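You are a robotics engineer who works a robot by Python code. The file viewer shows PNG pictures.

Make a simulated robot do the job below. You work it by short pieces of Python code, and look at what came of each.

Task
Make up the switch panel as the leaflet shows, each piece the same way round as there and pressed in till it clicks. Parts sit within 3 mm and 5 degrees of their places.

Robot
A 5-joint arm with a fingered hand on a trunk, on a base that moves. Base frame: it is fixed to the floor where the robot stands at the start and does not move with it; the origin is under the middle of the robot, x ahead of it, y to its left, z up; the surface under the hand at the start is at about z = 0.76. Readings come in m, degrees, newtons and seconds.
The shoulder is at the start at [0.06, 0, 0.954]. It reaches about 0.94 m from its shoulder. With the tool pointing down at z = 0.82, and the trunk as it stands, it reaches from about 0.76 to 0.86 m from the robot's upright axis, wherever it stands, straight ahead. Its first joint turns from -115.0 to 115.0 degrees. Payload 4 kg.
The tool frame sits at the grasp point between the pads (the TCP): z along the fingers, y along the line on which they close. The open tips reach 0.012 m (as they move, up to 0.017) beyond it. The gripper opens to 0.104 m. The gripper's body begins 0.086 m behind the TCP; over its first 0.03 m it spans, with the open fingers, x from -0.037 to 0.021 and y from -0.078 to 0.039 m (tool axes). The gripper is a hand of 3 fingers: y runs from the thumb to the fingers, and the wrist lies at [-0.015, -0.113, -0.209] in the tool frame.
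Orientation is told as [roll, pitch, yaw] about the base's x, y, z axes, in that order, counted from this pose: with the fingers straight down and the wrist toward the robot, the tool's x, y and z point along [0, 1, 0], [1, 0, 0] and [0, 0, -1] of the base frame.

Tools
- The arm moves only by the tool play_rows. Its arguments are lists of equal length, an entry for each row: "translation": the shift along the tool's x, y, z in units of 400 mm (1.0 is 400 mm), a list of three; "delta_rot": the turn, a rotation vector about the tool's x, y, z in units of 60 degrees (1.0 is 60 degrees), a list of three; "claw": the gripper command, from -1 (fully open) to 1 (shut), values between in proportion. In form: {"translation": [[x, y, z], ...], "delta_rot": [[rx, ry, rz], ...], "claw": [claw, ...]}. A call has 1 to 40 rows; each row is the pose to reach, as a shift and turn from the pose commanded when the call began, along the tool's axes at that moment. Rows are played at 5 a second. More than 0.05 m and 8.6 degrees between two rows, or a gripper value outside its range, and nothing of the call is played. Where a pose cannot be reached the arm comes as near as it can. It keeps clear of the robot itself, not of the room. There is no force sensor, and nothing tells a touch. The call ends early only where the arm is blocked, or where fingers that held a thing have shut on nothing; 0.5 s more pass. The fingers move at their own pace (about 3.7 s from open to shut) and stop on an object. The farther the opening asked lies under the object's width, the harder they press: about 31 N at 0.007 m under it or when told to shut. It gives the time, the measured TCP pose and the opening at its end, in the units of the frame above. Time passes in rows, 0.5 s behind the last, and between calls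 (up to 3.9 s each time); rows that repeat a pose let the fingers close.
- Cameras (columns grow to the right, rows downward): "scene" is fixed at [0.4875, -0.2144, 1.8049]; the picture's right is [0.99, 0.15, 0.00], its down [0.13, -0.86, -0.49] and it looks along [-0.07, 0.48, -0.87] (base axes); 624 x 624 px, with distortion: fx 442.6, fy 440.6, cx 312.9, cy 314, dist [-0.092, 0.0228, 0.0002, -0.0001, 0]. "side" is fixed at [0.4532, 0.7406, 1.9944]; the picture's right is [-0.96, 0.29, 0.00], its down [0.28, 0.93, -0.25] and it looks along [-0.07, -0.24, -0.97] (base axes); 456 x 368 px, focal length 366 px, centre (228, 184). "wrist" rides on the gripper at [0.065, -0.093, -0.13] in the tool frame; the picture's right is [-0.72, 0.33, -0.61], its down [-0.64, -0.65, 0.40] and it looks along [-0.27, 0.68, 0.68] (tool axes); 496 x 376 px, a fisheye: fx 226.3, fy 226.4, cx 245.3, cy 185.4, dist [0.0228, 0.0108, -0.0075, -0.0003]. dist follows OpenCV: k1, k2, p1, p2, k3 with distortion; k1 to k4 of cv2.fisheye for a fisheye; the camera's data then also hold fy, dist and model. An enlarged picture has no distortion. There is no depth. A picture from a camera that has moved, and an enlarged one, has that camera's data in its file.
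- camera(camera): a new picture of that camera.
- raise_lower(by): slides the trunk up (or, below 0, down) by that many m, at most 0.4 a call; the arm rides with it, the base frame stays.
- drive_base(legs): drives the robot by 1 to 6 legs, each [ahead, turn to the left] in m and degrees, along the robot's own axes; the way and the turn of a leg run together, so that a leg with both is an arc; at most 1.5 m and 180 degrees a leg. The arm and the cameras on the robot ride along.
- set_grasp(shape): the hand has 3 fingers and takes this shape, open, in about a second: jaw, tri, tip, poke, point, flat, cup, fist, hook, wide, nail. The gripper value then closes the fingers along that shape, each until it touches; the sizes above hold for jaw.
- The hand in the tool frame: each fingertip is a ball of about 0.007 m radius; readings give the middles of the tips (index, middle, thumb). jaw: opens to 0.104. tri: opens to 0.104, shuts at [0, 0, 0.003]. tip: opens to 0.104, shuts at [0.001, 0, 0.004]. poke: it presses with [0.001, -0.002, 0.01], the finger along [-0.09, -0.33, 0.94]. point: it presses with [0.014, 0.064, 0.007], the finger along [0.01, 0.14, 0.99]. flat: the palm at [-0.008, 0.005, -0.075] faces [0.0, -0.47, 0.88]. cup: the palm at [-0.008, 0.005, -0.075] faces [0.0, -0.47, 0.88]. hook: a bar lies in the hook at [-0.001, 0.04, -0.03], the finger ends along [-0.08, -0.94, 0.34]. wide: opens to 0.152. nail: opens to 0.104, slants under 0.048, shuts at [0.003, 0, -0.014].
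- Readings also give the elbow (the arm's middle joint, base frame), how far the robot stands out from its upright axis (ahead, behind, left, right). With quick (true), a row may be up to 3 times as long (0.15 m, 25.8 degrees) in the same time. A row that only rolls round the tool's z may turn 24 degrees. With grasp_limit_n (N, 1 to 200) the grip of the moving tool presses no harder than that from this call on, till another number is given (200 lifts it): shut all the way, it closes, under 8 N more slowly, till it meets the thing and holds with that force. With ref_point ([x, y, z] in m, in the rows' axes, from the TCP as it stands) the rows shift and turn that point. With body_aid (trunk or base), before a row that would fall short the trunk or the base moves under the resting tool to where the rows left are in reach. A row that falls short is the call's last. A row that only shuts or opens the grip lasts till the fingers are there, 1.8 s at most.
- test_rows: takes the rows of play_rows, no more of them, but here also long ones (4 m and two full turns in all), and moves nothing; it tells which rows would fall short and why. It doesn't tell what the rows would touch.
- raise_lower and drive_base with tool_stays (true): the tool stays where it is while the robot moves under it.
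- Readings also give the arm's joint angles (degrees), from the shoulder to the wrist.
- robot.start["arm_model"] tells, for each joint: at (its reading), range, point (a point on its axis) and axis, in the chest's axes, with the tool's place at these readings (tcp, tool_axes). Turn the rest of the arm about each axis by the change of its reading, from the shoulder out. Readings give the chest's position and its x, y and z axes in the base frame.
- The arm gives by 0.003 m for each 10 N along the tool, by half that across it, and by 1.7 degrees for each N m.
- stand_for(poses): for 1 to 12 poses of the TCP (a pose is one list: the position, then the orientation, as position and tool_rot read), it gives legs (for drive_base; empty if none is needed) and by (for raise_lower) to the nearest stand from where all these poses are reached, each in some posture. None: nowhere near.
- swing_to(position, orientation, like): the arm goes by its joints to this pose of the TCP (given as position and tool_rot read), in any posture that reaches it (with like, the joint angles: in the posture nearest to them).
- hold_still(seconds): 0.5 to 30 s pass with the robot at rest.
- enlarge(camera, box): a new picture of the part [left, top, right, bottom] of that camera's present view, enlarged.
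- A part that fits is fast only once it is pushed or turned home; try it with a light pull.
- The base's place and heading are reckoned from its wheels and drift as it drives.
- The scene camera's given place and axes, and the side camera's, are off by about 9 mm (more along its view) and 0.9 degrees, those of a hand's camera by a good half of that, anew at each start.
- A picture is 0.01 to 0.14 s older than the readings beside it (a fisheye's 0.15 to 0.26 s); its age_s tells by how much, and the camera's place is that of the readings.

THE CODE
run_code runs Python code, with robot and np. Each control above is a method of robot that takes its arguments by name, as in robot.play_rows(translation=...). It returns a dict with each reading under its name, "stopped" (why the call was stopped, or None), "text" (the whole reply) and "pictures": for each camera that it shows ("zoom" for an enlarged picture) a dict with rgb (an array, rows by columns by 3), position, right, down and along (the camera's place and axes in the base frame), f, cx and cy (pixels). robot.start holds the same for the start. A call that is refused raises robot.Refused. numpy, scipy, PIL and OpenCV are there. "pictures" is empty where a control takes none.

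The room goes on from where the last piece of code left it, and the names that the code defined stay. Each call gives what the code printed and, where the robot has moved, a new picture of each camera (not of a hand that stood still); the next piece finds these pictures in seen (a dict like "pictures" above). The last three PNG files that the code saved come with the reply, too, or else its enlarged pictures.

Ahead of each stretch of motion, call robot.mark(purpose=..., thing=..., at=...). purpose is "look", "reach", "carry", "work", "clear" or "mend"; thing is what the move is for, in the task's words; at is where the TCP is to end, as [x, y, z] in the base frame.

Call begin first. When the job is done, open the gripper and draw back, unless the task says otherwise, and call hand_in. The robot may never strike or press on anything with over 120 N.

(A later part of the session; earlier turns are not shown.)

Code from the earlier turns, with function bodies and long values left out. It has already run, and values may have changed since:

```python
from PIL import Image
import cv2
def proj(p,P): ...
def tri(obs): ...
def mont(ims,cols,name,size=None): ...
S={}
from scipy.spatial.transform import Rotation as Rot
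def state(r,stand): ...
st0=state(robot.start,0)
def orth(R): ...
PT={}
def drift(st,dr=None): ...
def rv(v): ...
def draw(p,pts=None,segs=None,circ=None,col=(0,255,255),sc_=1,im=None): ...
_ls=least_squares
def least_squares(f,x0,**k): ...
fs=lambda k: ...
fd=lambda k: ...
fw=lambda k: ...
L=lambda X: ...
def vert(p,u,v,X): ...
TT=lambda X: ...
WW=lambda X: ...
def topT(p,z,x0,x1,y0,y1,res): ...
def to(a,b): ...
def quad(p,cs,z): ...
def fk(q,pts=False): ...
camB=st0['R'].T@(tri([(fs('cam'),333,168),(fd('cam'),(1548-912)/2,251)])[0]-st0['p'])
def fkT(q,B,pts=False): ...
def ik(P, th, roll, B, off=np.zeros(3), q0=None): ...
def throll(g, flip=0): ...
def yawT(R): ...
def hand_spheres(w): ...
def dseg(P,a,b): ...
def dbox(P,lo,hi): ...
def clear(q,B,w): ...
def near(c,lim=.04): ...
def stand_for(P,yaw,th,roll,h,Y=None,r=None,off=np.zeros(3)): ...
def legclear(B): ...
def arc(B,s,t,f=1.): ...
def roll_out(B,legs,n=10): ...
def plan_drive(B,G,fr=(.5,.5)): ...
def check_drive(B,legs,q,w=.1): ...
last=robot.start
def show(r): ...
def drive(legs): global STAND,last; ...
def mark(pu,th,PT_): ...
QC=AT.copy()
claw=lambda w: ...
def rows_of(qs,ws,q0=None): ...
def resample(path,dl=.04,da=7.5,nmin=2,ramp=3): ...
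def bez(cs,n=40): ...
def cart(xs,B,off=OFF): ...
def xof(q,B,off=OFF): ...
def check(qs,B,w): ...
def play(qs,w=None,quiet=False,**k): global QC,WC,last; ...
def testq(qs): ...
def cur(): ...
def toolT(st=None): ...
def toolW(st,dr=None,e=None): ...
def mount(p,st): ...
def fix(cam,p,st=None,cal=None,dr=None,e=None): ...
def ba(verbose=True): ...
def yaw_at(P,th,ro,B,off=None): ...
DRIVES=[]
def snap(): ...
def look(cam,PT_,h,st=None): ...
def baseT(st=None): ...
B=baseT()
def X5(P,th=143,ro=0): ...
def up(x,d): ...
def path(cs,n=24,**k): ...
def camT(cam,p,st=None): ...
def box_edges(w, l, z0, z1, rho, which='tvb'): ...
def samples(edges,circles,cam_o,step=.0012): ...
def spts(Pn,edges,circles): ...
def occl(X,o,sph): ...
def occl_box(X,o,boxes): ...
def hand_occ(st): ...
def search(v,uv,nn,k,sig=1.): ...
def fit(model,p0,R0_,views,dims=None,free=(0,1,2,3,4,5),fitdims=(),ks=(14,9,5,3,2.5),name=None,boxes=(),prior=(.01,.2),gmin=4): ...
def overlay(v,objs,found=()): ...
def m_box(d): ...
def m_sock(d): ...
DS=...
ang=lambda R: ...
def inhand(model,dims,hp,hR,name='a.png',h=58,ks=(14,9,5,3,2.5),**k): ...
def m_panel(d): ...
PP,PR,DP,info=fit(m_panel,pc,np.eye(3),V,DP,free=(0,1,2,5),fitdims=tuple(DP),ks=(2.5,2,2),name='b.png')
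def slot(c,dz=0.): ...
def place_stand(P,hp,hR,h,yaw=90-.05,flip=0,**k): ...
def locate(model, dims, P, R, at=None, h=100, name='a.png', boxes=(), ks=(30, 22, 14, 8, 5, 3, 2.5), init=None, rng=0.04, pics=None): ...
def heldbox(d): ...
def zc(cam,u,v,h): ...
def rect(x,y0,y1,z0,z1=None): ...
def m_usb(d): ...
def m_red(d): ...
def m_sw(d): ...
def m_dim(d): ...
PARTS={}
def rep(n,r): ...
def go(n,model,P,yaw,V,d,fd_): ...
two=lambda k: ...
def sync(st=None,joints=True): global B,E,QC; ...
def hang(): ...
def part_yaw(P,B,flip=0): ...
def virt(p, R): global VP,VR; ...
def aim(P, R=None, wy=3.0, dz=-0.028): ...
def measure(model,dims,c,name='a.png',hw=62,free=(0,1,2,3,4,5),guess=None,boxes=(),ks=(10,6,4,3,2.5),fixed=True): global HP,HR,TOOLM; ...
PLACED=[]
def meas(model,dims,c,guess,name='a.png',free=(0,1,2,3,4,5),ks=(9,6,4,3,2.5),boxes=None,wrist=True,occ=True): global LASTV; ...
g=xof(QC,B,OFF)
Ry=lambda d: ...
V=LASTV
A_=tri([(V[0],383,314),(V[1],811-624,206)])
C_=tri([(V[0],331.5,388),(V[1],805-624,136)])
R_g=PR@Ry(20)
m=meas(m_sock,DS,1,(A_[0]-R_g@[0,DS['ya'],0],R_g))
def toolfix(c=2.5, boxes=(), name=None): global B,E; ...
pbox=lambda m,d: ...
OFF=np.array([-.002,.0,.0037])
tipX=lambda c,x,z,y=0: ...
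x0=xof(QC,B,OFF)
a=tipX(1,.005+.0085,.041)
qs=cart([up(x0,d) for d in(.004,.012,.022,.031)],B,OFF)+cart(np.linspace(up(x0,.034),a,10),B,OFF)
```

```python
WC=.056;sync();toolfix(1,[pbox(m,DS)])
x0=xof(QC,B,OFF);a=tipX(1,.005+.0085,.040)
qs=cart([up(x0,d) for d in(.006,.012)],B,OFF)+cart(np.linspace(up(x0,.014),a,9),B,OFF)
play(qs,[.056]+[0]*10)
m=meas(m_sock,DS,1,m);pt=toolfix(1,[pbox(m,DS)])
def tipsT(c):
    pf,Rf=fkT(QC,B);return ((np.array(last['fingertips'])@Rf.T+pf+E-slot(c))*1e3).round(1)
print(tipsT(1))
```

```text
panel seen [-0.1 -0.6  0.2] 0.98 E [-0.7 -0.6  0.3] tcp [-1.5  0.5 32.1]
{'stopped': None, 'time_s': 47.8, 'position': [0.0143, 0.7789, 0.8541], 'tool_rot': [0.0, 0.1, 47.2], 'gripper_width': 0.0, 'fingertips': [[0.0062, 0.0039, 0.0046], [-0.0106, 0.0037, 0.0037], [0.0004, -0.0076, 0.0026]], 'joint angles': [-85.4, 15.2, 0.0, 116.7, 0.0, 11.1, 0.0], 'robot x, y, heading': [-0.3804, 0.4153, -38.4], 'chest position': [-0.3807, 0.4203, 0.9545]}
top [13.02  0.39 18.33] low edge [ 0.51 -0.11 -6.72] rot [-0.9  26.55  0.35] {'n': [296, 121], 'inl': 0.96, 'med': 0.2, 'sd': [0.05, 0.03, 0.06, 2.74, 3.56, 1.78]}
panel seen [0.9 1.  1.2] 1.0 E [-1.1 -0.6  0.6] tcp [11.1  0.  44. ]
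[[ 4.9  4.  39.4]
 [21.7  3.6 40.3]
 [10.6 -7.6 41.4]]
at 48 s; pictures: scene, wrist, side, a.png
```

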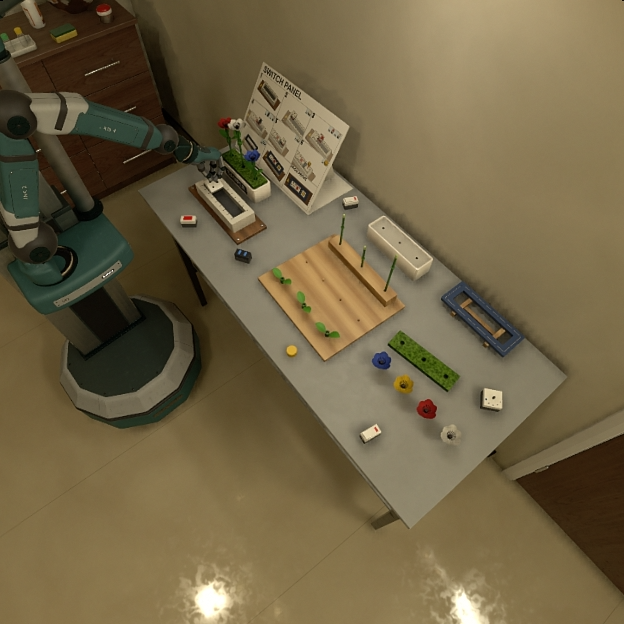

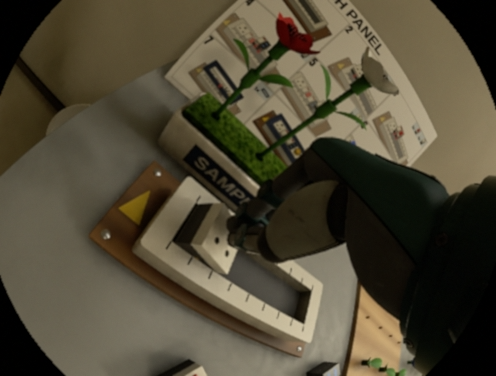

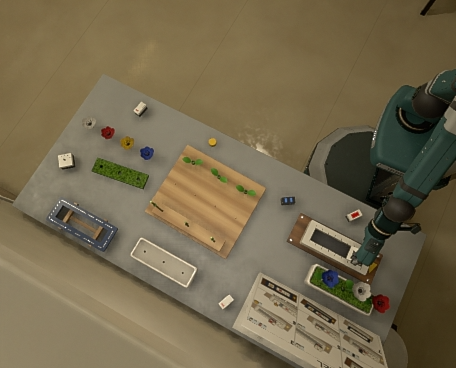

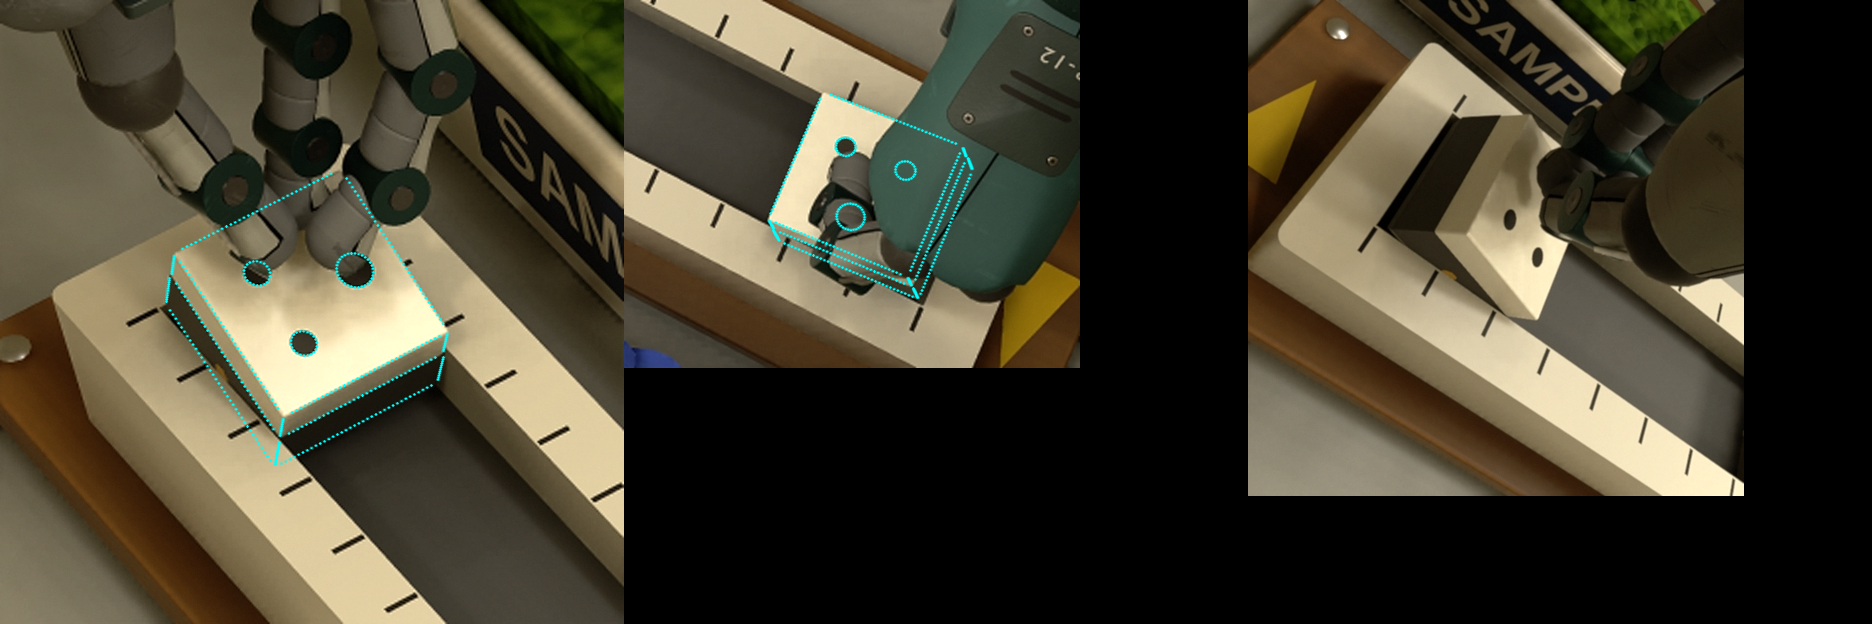

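```python
xs=[tipX(1,x*1e-3,z*1e-3) for x,z in[(13.5,37),(13.5,33),(13.3,30),(11.5,29.7),(9,29.7),(6.5,29.5),(4,29),(2,28.3),(.5,27.3),(0,26.5)]]
play(cart(xs,B,OFF))
m=meas(m_sock,DS,1,(slot(1,.020),PR),ks=(14,9,6,4,3));pt=toolfix(1,[pbox(m,DS)]);print(tipsT(1))
```

```text
{'stopped': None, 'time_s': 50.9, 'position': [0.0046, 0.7867, 0.8407], 'tool_rot': [-0.1, 0.1, 48.6], 'gripper_width': 0.0, 'fingertips': [[0.0065, -0.001, 0.0016], [-0.0106, 0.0031, 0.0038], [-0.003, -0.0026, 0.0006]], 'joint angles': [-86.7, 16.7, 0.0, 117.2, 0.0, 9.1, -0.1], 'robot x, y, heading': [-0.3804, 0.4153, -38.4], 'chest position': [-0.3808, 0.4202, 0.9545]}
top [ 0.87  1.32 19.44] low edge [ 0.21 -0.15 -8.52] rot [-2.99  1.36  0.25] {'n': [298, 192], 'inl': 0.94, 'med': 0.28, 'sd': [0.04, 0.03, 0.06, 2.64, 2.72, 1.52]}
panel seen [0.7 0.1 0. ] 0.99 E [-0.3 -0.4  2.2] tcp [-1.2  0.1 31.8]
[[-7.7 -1.  30.2]
 [ 9.4  3.3 28. ]
 [ 1.9 -2.5 31.2]]
at 51 s; pictures: scene, wrist, side, a.png
```

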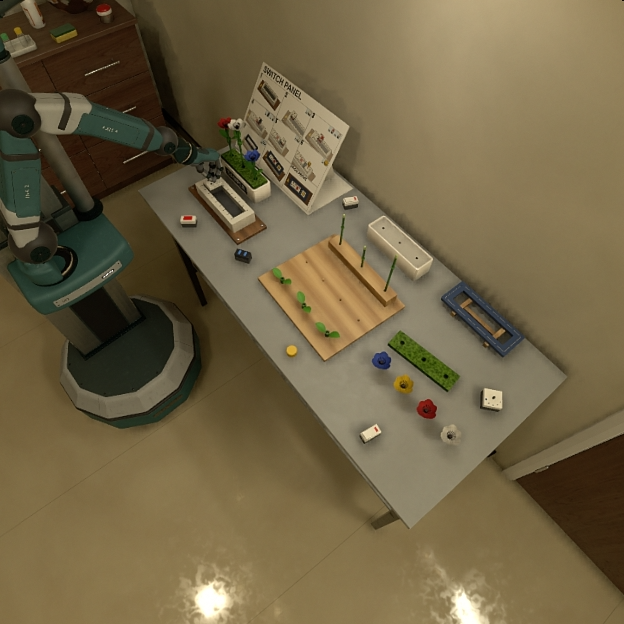

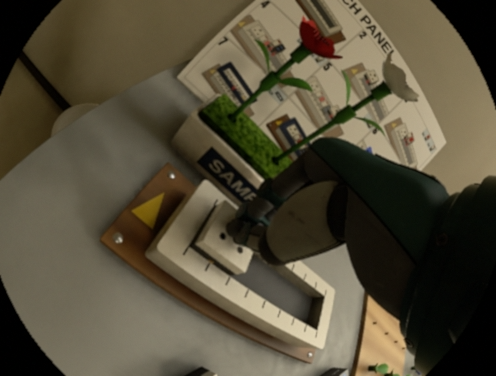

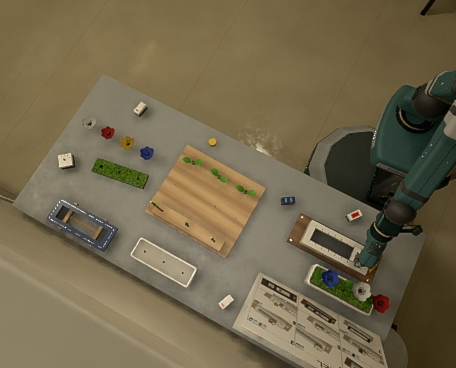

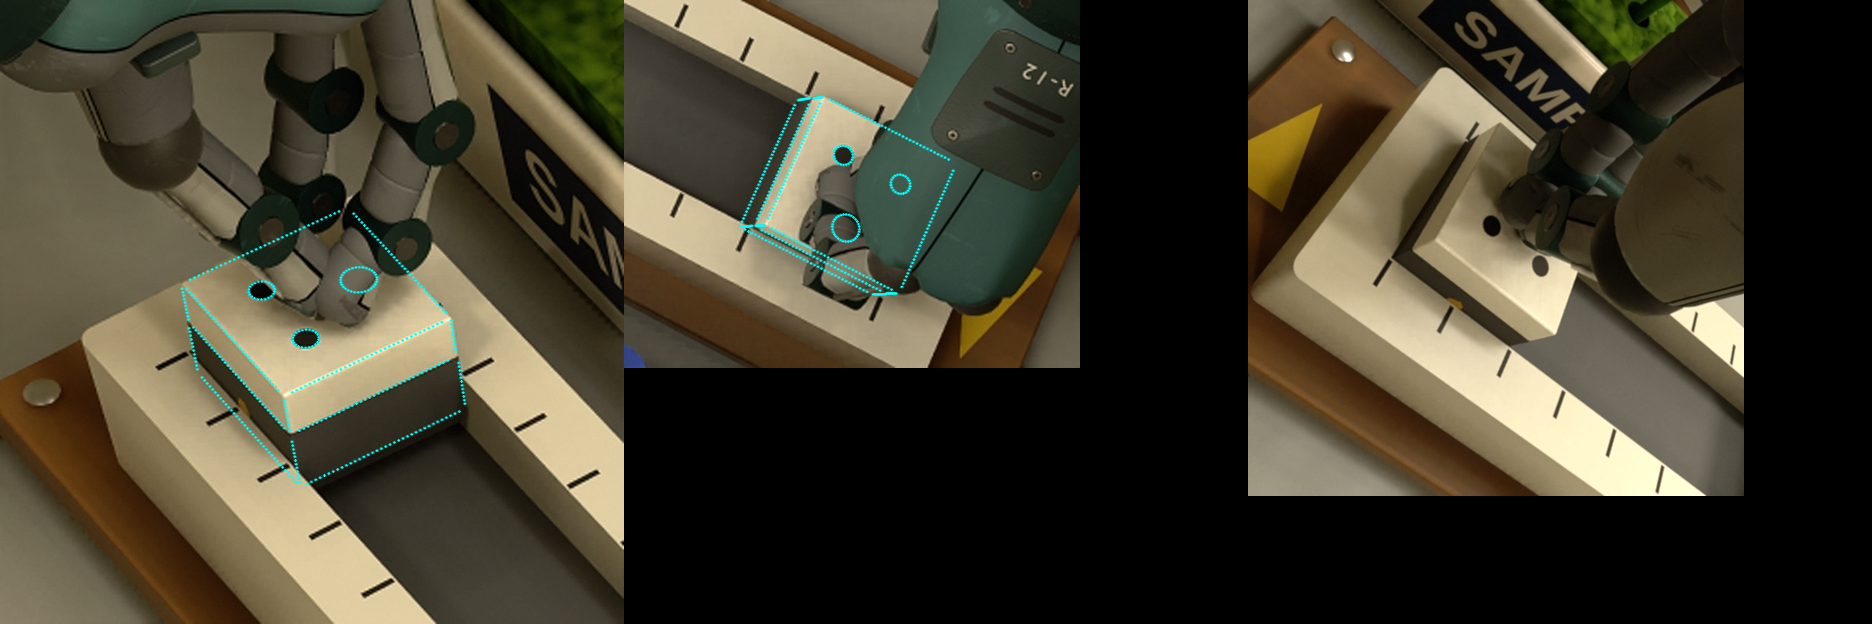

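```python
x0=xof(QC,B,OFF);xs=[x0+np.array([-.0007*min(1,d/4),-.0013*min(1,d/4),-d*1e-3,0,0]) for d in(1,2.5,4,6,8,9.5,11)]
mark('work','socket',slot(1,.022));play(cart(xs,B,OFF))
m=meas(m_sock,DS,1,(slot(1,.012),PR),ks=(14,9,6,4,3));pt=toolfix(1,[pbox(m,DS)]);print(tipsT(1))
```

```text
{'stopped': None, 'time_s': 52.8, 'position': [0.0036, 0.7866, 0.8331], 'tool_rot': [-0.1, -0.2, 48.6], 'gripper_width': 0.0, 'fingertips': [[0.0047, -0.0027, 0.0017], [-0.0125, 0.0024, 0.0021], [-0.0047, 0.001, -0.0004]], 'joint angles': [-86.9, 17.3, 0.0, 118.0, 0.0, 7.5, 0.0], 'robot x, y, heading': [-0.3804, 0.4153, -38.4], 'chest position': [-0.3821, 0.4188, 0.9537]}
top [ 1.54 -0.23 13.14] low edge [  0.05  -0.09 -14.82] rot [ 0.28  3.06 -0.4 ] {'n': [265, 167], 'inl': 0.92, 'med': 0.27, 'sd': [0.05, 0.03, 0.06, 2.81, 2.78, 1.63]}
panel seen [ 1.5  0.6 -0.2] 0.99 E [-1.   1.6  5.9] tcp [-2.6 -1.2 24.5]
[[-7.3 -4.  22.8]
 [ 9.8  1.4 22.4]
 [ 2.1 -0.1 24.9]]
at 53 s; pictures: scene, wrist, side, a.png
```

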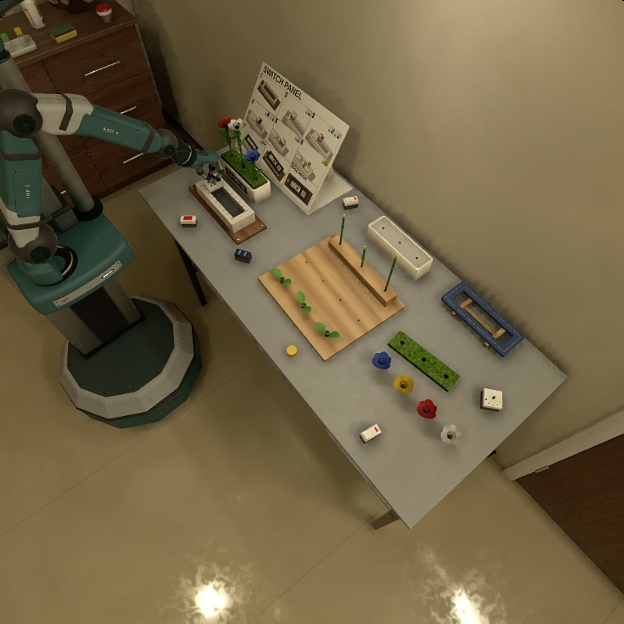

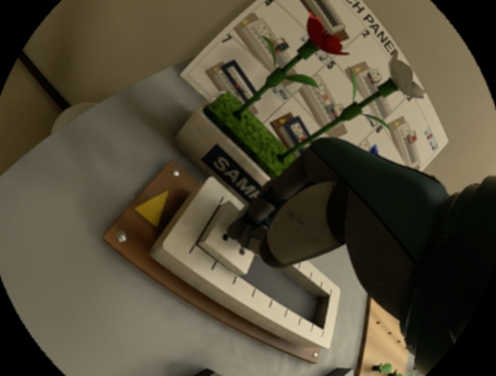

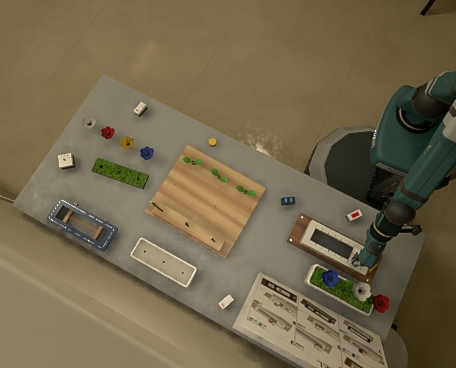

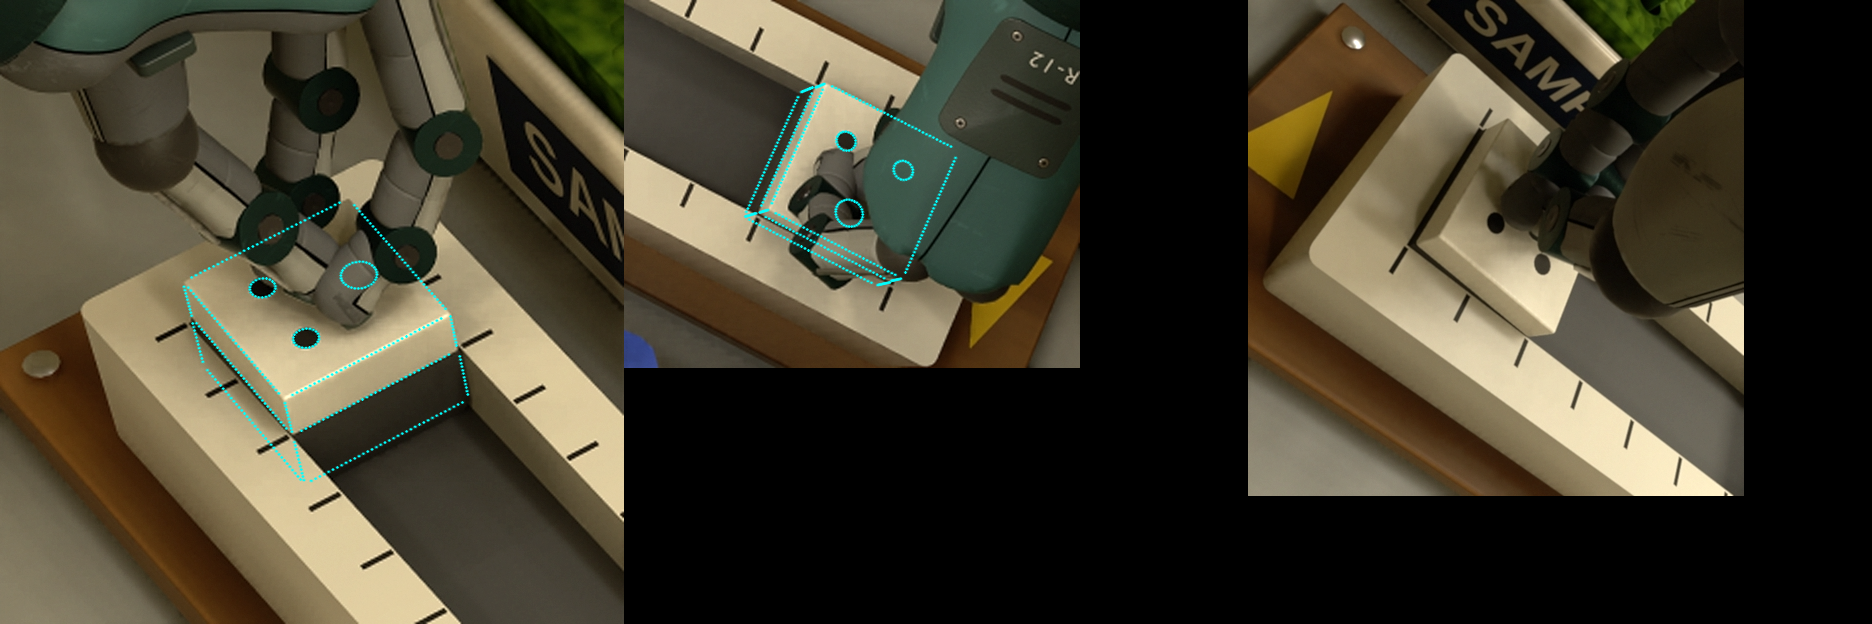

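```python
x0=xof(QC,B,OFF);xs=[x0+np.array([-x*1e-3,0,-d*1e-3,0,0]) for x,d in((1,.7),(2,1.8),(2.3,3),(2.3,4))]
play(cart(xs,B,OFF))
m=meas(m_sock,DS,1,(slot(1,.012),PR),ks=(14,9,6,4,3));pt=toolfix(1,[pbox(m,DS)]);print(tipsT(1))
```

```text
{'stopped': None, 'time_s': 54.1, 'position': [0.0021, 0.7876, 0.8315], 'tool_rot': [0.0, -0.5, 48.8], 'gripper_width': 0.002, 'fingertips': [[0.0071, -0.0019, 0.0018], [-0.0122, 0.0026, 0.0028], [-0.003, -0.0019, -0.0009]], 'joint angles': [-86.9, 17.4, 0.0, 118.1, 0.0, 7.0, -0.1], 'robot x, y, heading': [-0.3804, 0.4152, -38.4], 'chest position': [-0.3822, 0.4183, 0.9538]}
top [-0.03 -0.09 12.04] low edge [  0.16  -0.05 -15.96] rot [ 0.1  -0.39 -0.42] {'n': [280, 176], 'inl': 0.94, 'med': 0.29, 'sd': [0.04, 0.03, 0.07, 2.79, 3.26, 1.7]}
panel seen [-0.4 -0.  -0.9] 0.91 E [0.9 2.5 8.9] tcp [-2.6 -0.7 23.5]
[[-9.6 -2.7 21.7]
 [ 9.6  2.1 20.7]
 [ 0.5 -2.5 24.4]]
at 54 s; pictures: scene, wrist, side, a.png
```

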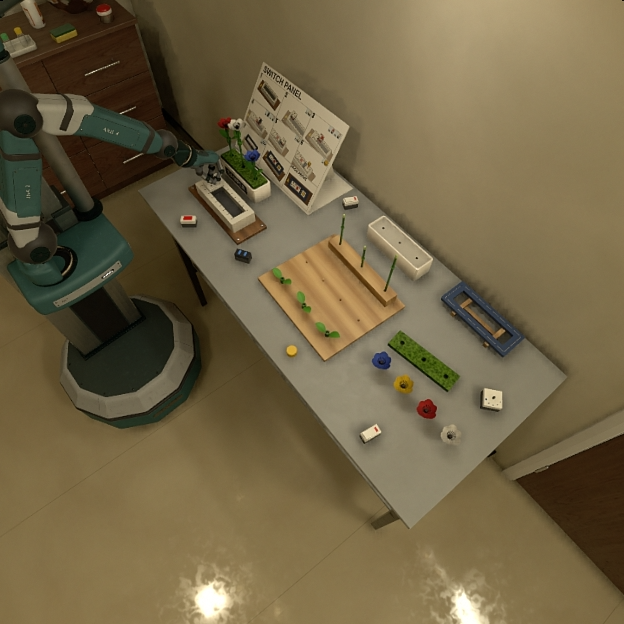

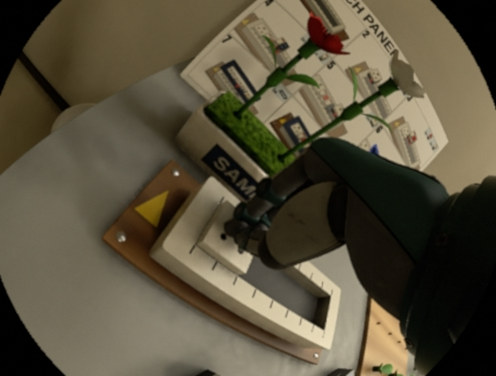

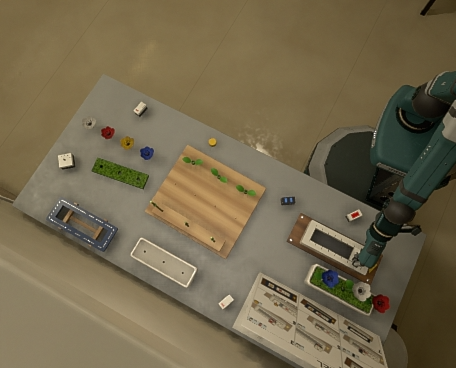

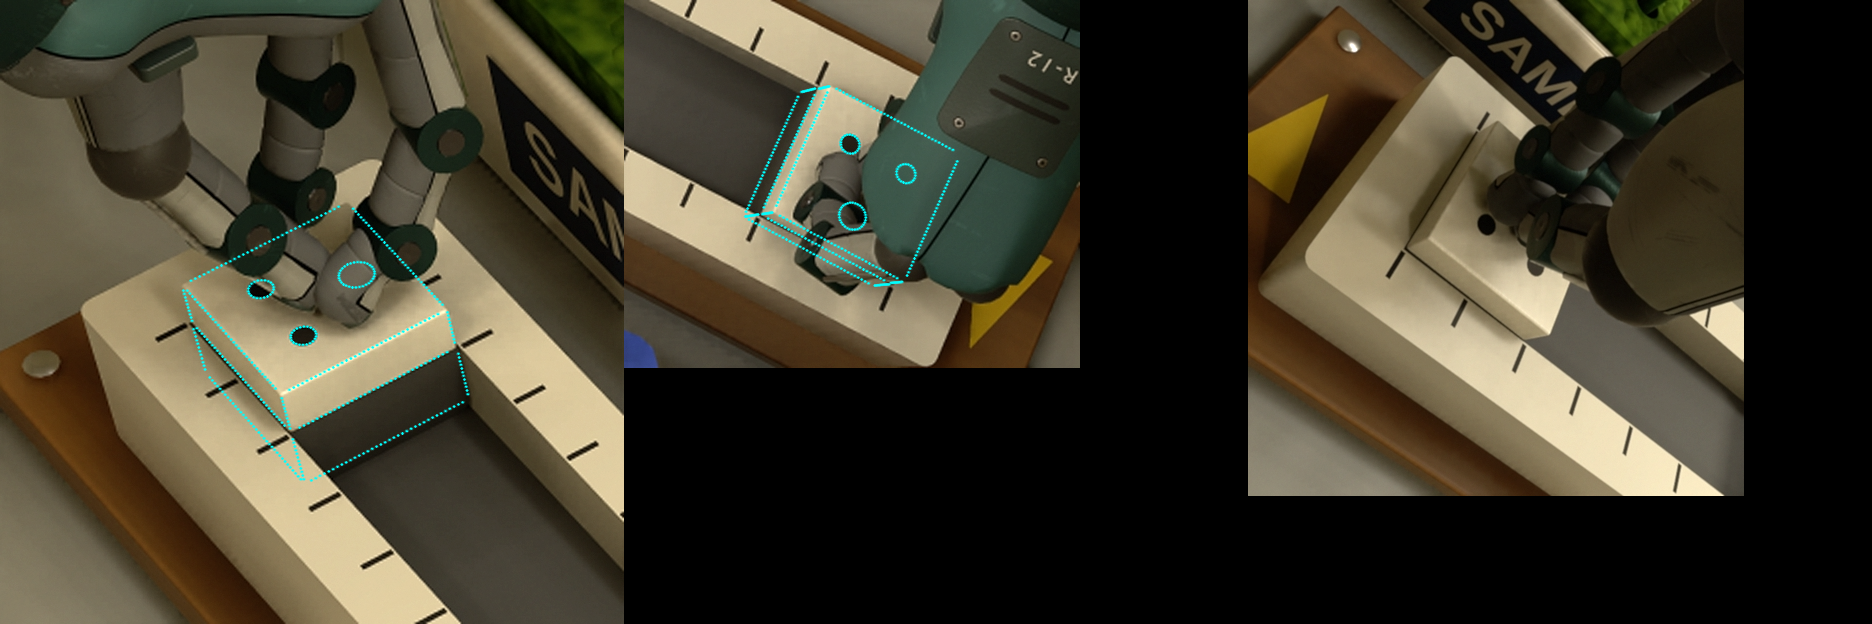

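```python
E=np.array([-.0008,-.0005,.0005]);OFF=np.array([-.0015,-.0013,0.])   # from here heights are the TCP's over the rim
x0=xof(QC,B,OFF);a=tipX(1,0,.028);g=tipX(1,0,.0145)
xs=list(np.linspace(x0,a,5)[1:])+[up(a,.0002*i) for i in range(1,9)]+[up(g,d) for d in(.012,.008,.004,.0012,0)]
mark('work','socket',slot(1,.0145));play(cart(xs,B,OFF),[0,0]+[.058]*15)
m=meas(m_sock,DS,1,(slot(1,.012),PR),ks=(6,4,3));pt=toolfix(1,[pbox(m,DS)]);E0=E.copy()
play([QC],0,grasp_limit_n=20)
m=meas(m_sock,DS,1,(slot(1,.012),PR),ks=(6,4,3));pt=toolfix(1,[pbox(m,DS)])
x0=xof(QC,B,OFF);play(cart([up(x0,.001),up(x0,.002)],B,OFF))
m=meas(m_sock,DS,1,(slot(1,.012),PR),ks=(9,6,4,3),name='b.png');pt=toolfix(1,[pbox(m,DS)])
```

```text
{'stopped': None, 'time_s': 57.8, 'position': [0.0064, 0.7896, 0.8243], 'tool_rot': [0.0, 0.0, 48.6], 'gripper_width': 0.0572, 'fingertips': [[0.0054, 0.0357, 0.0043], [-0.011, 0.0359, 0.003], [0.0004, -0.0377, 0.0018]], 'joint angles': [-86.8, 18.9, 0.0, 117.4, 0.0, 6.8, -0.1], 'robot x, y, heading': [-0.3804, 0.4153, -38.4], 'chest position': [-0.3816, 0.4193, 0.9537]}
top [ 0.04 -0.08 12.08] low edge [  0.02  -0.01 -15.92] rot [ 0.15  0.05 -0.49] {'n': [327, 149], 'inl': 0.97, 'med': 0.24, 'sd': [0.04, 0.02, 0.04, 2.19, 1.59, 1.52]}
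panel seen [ 0.8  0.4 -0.5] 0.96 E [-0.8  0.2  1.9] tcp [-1.9  3.2 15.9]
{'stopped': None, 'time_s': 59.7, 'position': [0.0064, 0.7894, 0.8242], 'tool_rot': [0.0, 0.0, 48.6], 'gripper_width': 0.0366, 'fingertips': [[0.0072, 0.0219, 0.0035], [-0.0108, 0.0222, 0.0037], [-0.0008, -0.0314, 0.0028]], 'joint angles': [-86.7, 18.9, 0.0, 117.4, 0.0, 6.7, -0.1], 'robot x, y, heading': [-0.3804, 0.4153, -38.4], 'chest position': [-0.3816, 0.4193, 0.9537]}
top [ 0.04 -0.07 12.09] low edge [  0.01   0.01 -15.91] rot [ 0.17  0.06 -0.5 ] {'n': [270, 138], 'inl': 0.97, 'med': 0.28, 'sd': [0.04, 0.03, 0.05, 2.88, 1.76, 1.92]}
panel seen [0.6 0.2 0.7] 0.89 E [-0.4  0.2  0.6] tcp [-1.5  3.1 14.6]
{'stopped': None, 'time_s': 60.1, 'position': [0.0066, 0.7894, 0.8244], 'tool_rot': [0.0, 0.1, 48.6], 'gripper_width': 0.0363, 'fingertips': [[0.0072, 0.0226, 0.0043], [-0.0108, 0.0222, 0.0037], [-0.0008, -0.0314, 0.0028]], 'joint angles': [-86.7, 18.9, 0.0, 117.3, 0.0, 6.9, -0.1], 'robot x, y, heading': [-0.3804, 0.4153, -38.4], 'chest position': [-0.3817, 0.4191, 0.9536]}
top [ 0.03 -0.07 12.08] low edge [ -0.01   0.01 -15.92] rot [ 0.15  0.09 -0.5 ] {'n': [269, 137], 'inl': 0.97, 'med': 0.28, 'sd': [0.04, 0.03, 0.05, 2.8, 1.77, 1.85]}
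panel seen [ 0.5 -0.1  0.9] 0.91 E [-0.3  0.9 -1.3] tcp [-1.3  3.6 14.7]
at 60 s; pictures: scene, wrist, side, a.png, b.png
```

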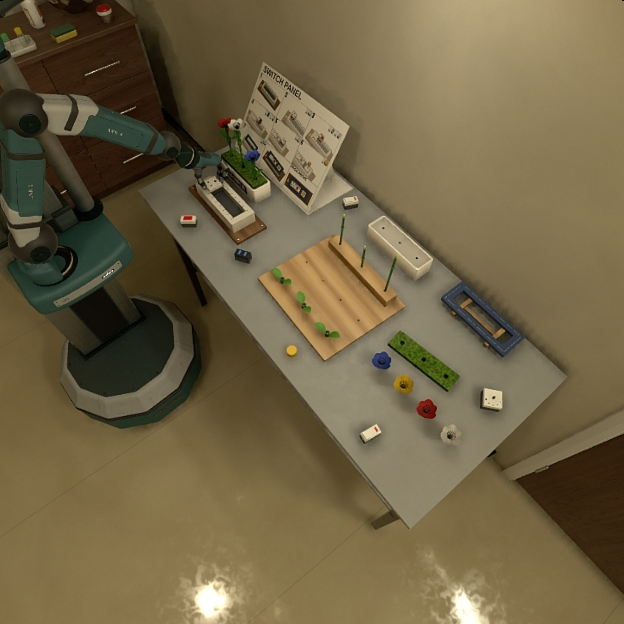

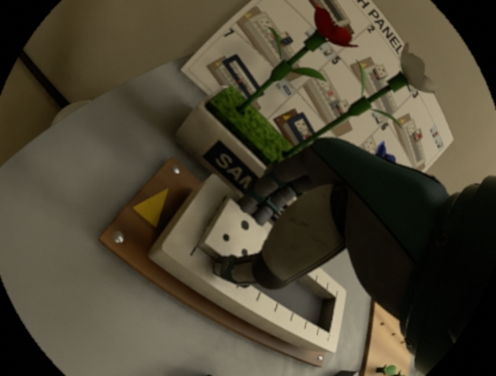

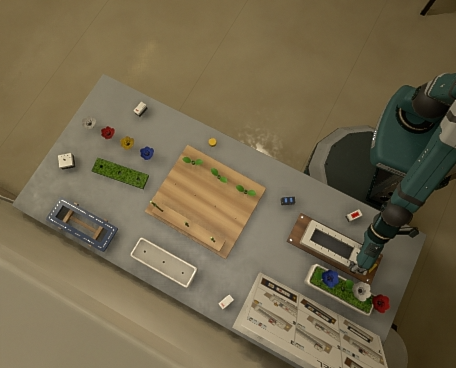

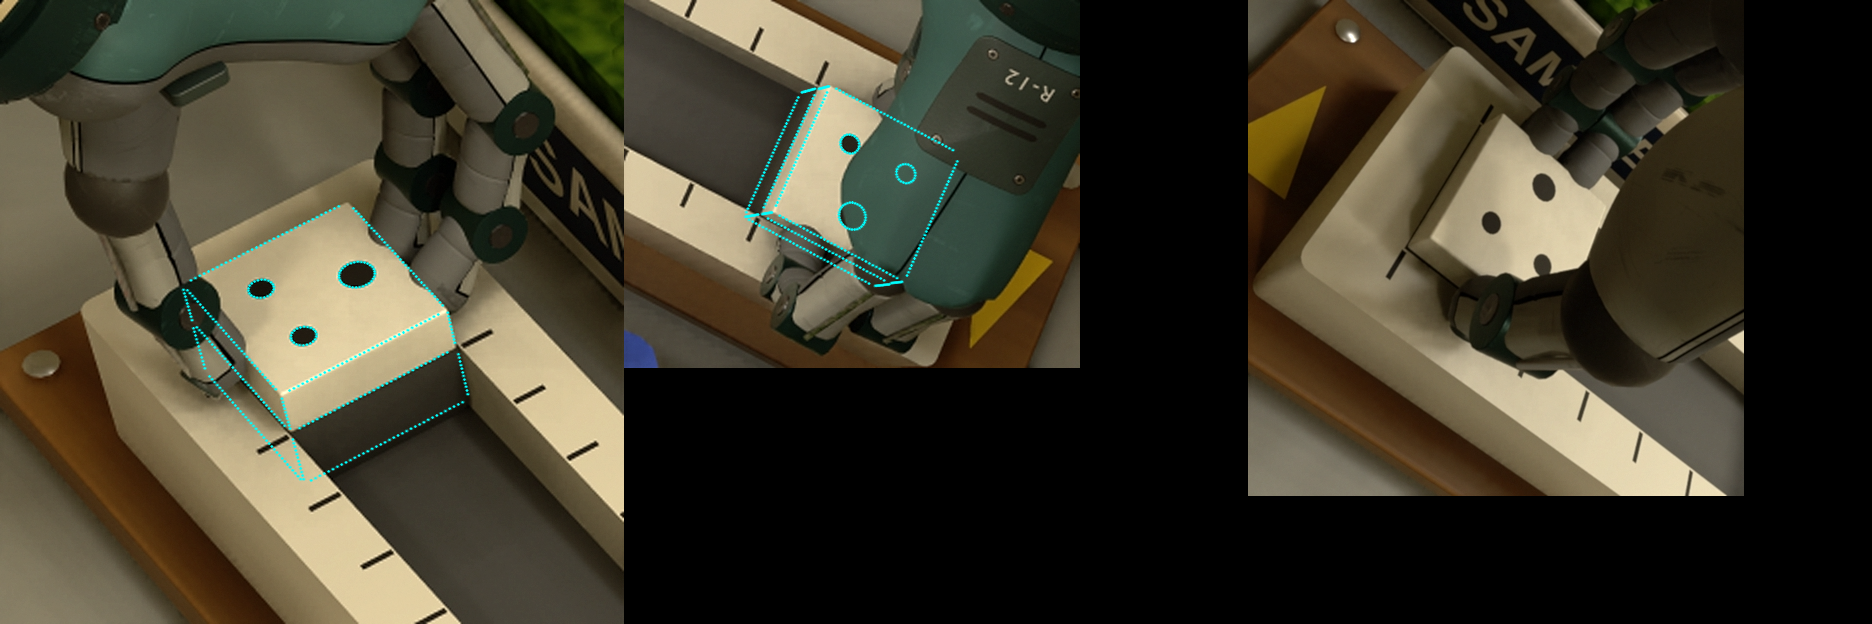

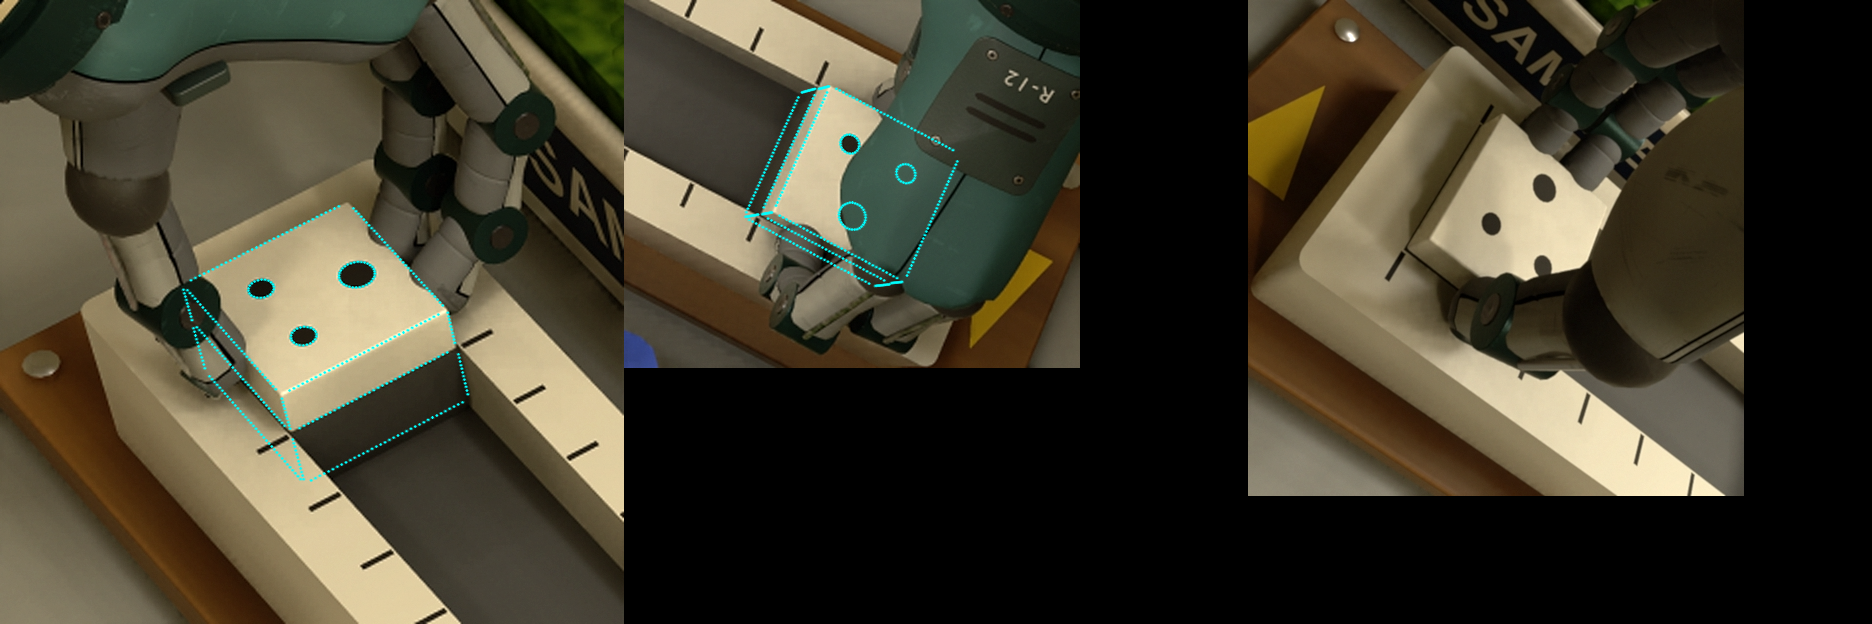

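```python
PLACED.append((slot(1,.012),PR,[-.0223,-.0224,-.03],[.0223,.0224,0]));FINAL={'sock':m}
OFF=np.array([-.0022,-.0013,.004]);P1,R1,DSW=PARTS['sw1']
tl=lambda t,flip=0:throll([-np.sin(np.radians(t)),0,np.cos(np.radians(t))],flip)
B=baseT()
def f(x):
    Bn=arc(B,x[0],x[1]);th,ro=tl(x[2]);sh=Bn[:2]+.06*np.array([np.cos(np.radians(Bn[2])),np.sin(np.radians(Bn[2]))])
    return [yaw_at(P1-[0,0,.008],th,ro,Bn)-yawT(R1),yaw_at(slot(2.5,.01),th,ro,Bn)-90.6,(np.linalg.norm(P1[:2]-sh)-.782)*100]
s=_ls(f,[.13,50,4.5],diff_step=1e-3);print(s.x,s.fun);Bn=arc(B,*s.x[:2]);TILT=s.x[2];th,ro=tl(TILT)
qg=ik(P1-[0,0,.008],th,ro,Bn,OFF);print(Bn,qg,near(clear(qg,Bn,.06)),legclear(Bn));print(ik(slot(2.5,.008),th,ro,Bn,OFF),ik(P1+[0,0,.08],th,ro,Bn,OFF))
p_,R_=fkT(qg,Bn);print('camera at',p_+R_@camB)
```

```text
[ 0.1187 41.7562  5.0622] [ 0. -0.  0.]
[-0.0048 -0.481  45.7901] [-28.2893  63.0327   0.      45.985    0.      33.687    8.3587] {'leaflet': 0.009} 0.074
[-51.4802   7.8786   0.     134.2921   0.       0.534    8.3587] [-28.2899  59.1583   0.      39.0294   0.      44.517    8.3587]
camera at [0.1421 0.2464 0.9401]
at 60 s; pictures: none, as the robot has not moved
```

```python
print(to((470,619),(1357,401)),to((627,287),(1292,585)))
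x0=xof(QC,B,OFF);qe=ik([.16,.06,.89],th,ro,Bn,OFF)
qs=[QC]*4+resample(cart(np.linspace(x0,up(x0,.02),4),B,OFF)[:-1]+list(bez(cart([up(x0,.02),up(x0,.07)],B,OFF)+[qe])),dl=.045);check(qs,B,.06)
mark('clear','socket',fkT(qe,B)[0]);play(qs,.062)
legs=[[round(s.x[0],4),round(s.x[1],2)]];check_drive(B,legs,QC,.062)
mark('reach','switch',fkT(qe,Bn)[0]);B_before=baseT();drive(legs)
Bo=baseT();locate(m_panel,DP,PP,PR,at=slot(7),h=70,boxes=PLACED,name='a.png',rng=.025);DRIVES.append((B_before,legs,Bo,baseT()))
sync();print(yaw_at(P1,th,ro,B)-yawT(R1),yaw_at(slot(2.5,.01),th,ro,B))
```

```text
(array([0.1794, 0.1884, 0.7642]), 0.0013) (array([0.1794, 0.3384, 1.0221]), 0.0012)
19 rows; clearance {'flowers': 0.03, 'planter': 0.027} joint margin [ 25.  27.  29.  99. 164.]
{'stopped': None, 'time_s': 65.0, 'position': [0.1771, 0.3152, 0.8947], 'tool_rot': [5.2, -0.1, -16.6], 'gripper_width': 0.061, 'fingertips': [[0.0061, 0.0382, 0.0037], [-0.011, 0.038, 0.004], [-0.0003, -0.0391, 0.0028]], 'joint angles': [-28.5, 9.1, 0.0, 117.5, 0.0, 16.1, 8.6], 'robot x, y, heading': [-0.3804, 0.4153, -38.4], 'chest position': [-0.3818, 0.4189, 0.9537]}
legs [[np.float64(0.1187), np.float64(41.76)]] end [-0.0048 -0.481  45.794 ] leg clr 0.074 Y -0.53 -0.481 tcpY max 0.062 {}
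{'stopped': None, 'time_s': 67.5, 'position': [0.2181, 0.6739, 0.8945], 'tool_rot': [5.0, -0.1, 24.9], 'gripper_width': 0.061, 'fingertips': [[0.0061, 0.0382, 0.0037], [-0.011, 0.038, 0.004], [-0.0003, -0.0391, 0.0028]], 'joint angles': [-28.5, 9.0, 0.0, 117.4, 0.0, 16.1, 8.5], 'robot x, y, heading': [-0.2681, 0.3827, 3.1], 'chest position': [-0.2689, 0.3835, 0.9541]}
base T [-0.0027 -0.4804 45.4343]
seen off by [ 8.5 -0.9 -2.1] -0.95 {'n': [436], 'inl': 1.0, 'med': 0.22, 'sd': [0.04, 0.03, 0.1, 0.63]}
base T [-0.0033 -0.4795 46.3845]
0.03686471933420421 90.77070762644142
at 67 s; pictures: scene, wrist, side, a.png
```

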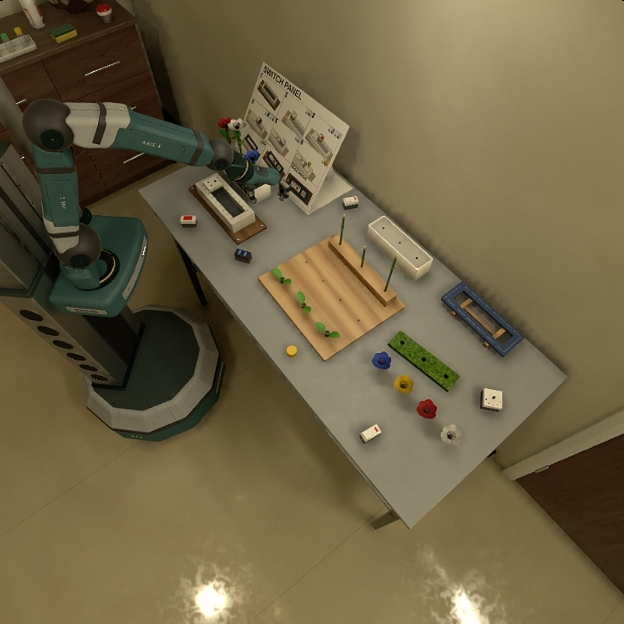

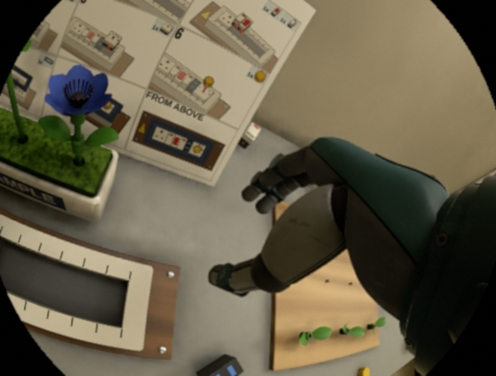

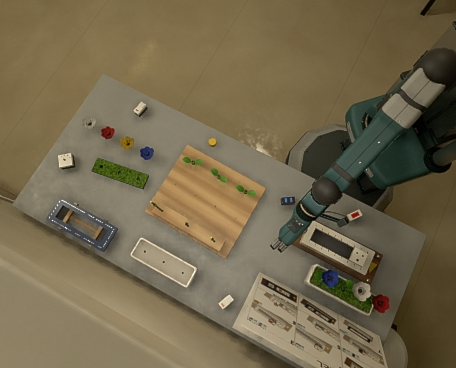

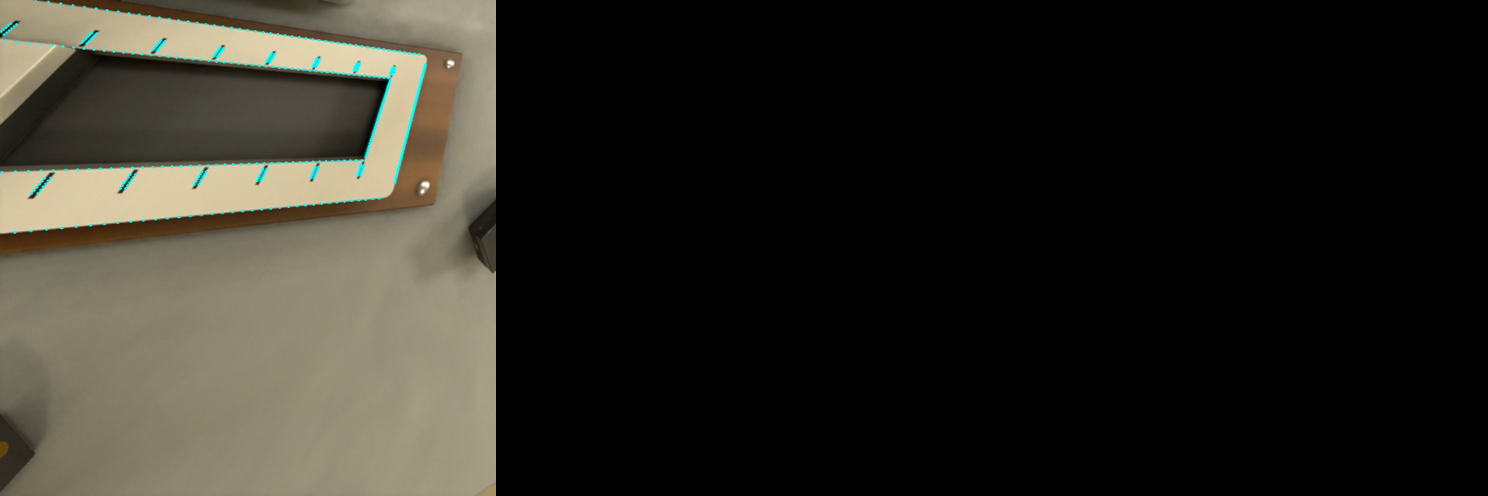

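```python
zl=zc('wrist',180,143,42);Image.fromarray(np.clip(zl['rgb']*1.4,0,255).astype(np.uint8)).resize((992,992),Image.BICUBIC).save('c.png')
hs=np.array([PT[f'h_s{i}'] for i in(1,2,3,4)]);HC=hs.mean(0);he1=hs[0]+hs[1]-hs[2]-hs[3];he1/=np.linalg.norm(he1);he2=hs[1]+hs[2]-hs[0]-hs[3];he2-=he1*(he1@he2);he2/=np.linalg.norm(he2)
def plate(v,p,R,half):
    a=np.arange(-half,half+1)*.0002;U,V_=np.meshgrid(a,a);X=(HC+U[...,None]*he1+V_[...,None]*he2).reshape(-1,3)@R.T+p
    uv=proj(v,X).reshape(*U.shape,2).astype(np.float32)-.5;g=cv2.remap(v['rgb'],uv[...,0],uv[...,1],cv2.INTER_CUBIC).astype(np.float32)
    return cv2.GaussianBlur(g,(0,0),1)-cv2.GaussianBlur(g,(0,0),6)
TPL=plate(camT('scene',S['hand']),*toolT(st0),85)
def handfix(name=None):
    global B,E
    st=snap();p,R=toolT(st);obs=[];sc_=[];ims=[TPL]
    for cm,h in(('scene',24),('side',18)):
        v=camT(cm,look(cm,p+R@HC,h,st));im=plate(v,p,R,185);c=cv2.matchTemplate(im,TPL,cv2.TM_CCOEFF_NORMED);j,i=np.unravel_index(c.argmax(),c.shape);sc_.append(round(float(c.max()),2));ims.append(im)
        obs.append((v,*proj(v,p+R@(HC+(i-100)*.0002*he1+(j-100)*.0002*he2))[0]))
    X,e=tri(obs);d=X-(p+R@HC);print('hand seen off by',(d*1e3).round(1),'match',sc_,'miss',e[0])
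    if name: mont([np.clip(i*4+128,0,255).astype(np.uint8) for i in ims],3,name)
    return d
handfix()
g=X5(P1-[0,0,.008],th,ro);qs=path([up(g,.11)+[.015,-.12,0,0,0],up(g,.09),up(g,.035)],dl=.04);check(qs,B,.062)
mark('reach','switch',P1);play(qs)
d=handfix();sync();print(toolT()[0]+toolT()[1]@OFF+d-P1)
p_,R_=toolT();mont([look('scene',p_+R_@[.03,-.05,-.07],50)['rgb'],cv2.resize(look('side',p_+R_@[.03,-.05,-.07],40)['rgb'],None,fx=1.7,fy=1.7)],2,'a.png')
```

```text
hand seen off by [ 1.2 -1.   2.2] match [0.66, 0.72] miss 0.0001
10 rows; clearance {'leaflet': 0.018, 'wall': 0.039} joint margin [ 84.  29.  32.  77. 164.]
{'stopped': None, 'time_s': 69.8, 'position': [0.4512, 0.8048, 0.8229], 'tool_rot': [4.9, 0.2, 24.2], 'gripper_width': 0.061, 'fingertips': [[0.0061, 0.0382, 0.0037], [-0.011, 0.038, 0.004], [-0.0003, -0.0391, 0.0028]], 'joint angles': [-27.7, 60.2, 0.0, 45.3, 0.0, 37.5, 8.3], 'robot x, y, heading': [-0.2682, 0.3827, 3.1], 'chest position': [-0.2687, 0.3836, 0.9541]}
hand seen off by [ 1.8 -2.3  2.2] match [0.64, 0.78] miss 0.0001
[ 0.0019 -0.0023  0.0295]
at 70 s; pictures: scene, wrist, side, c.png, a.png
```

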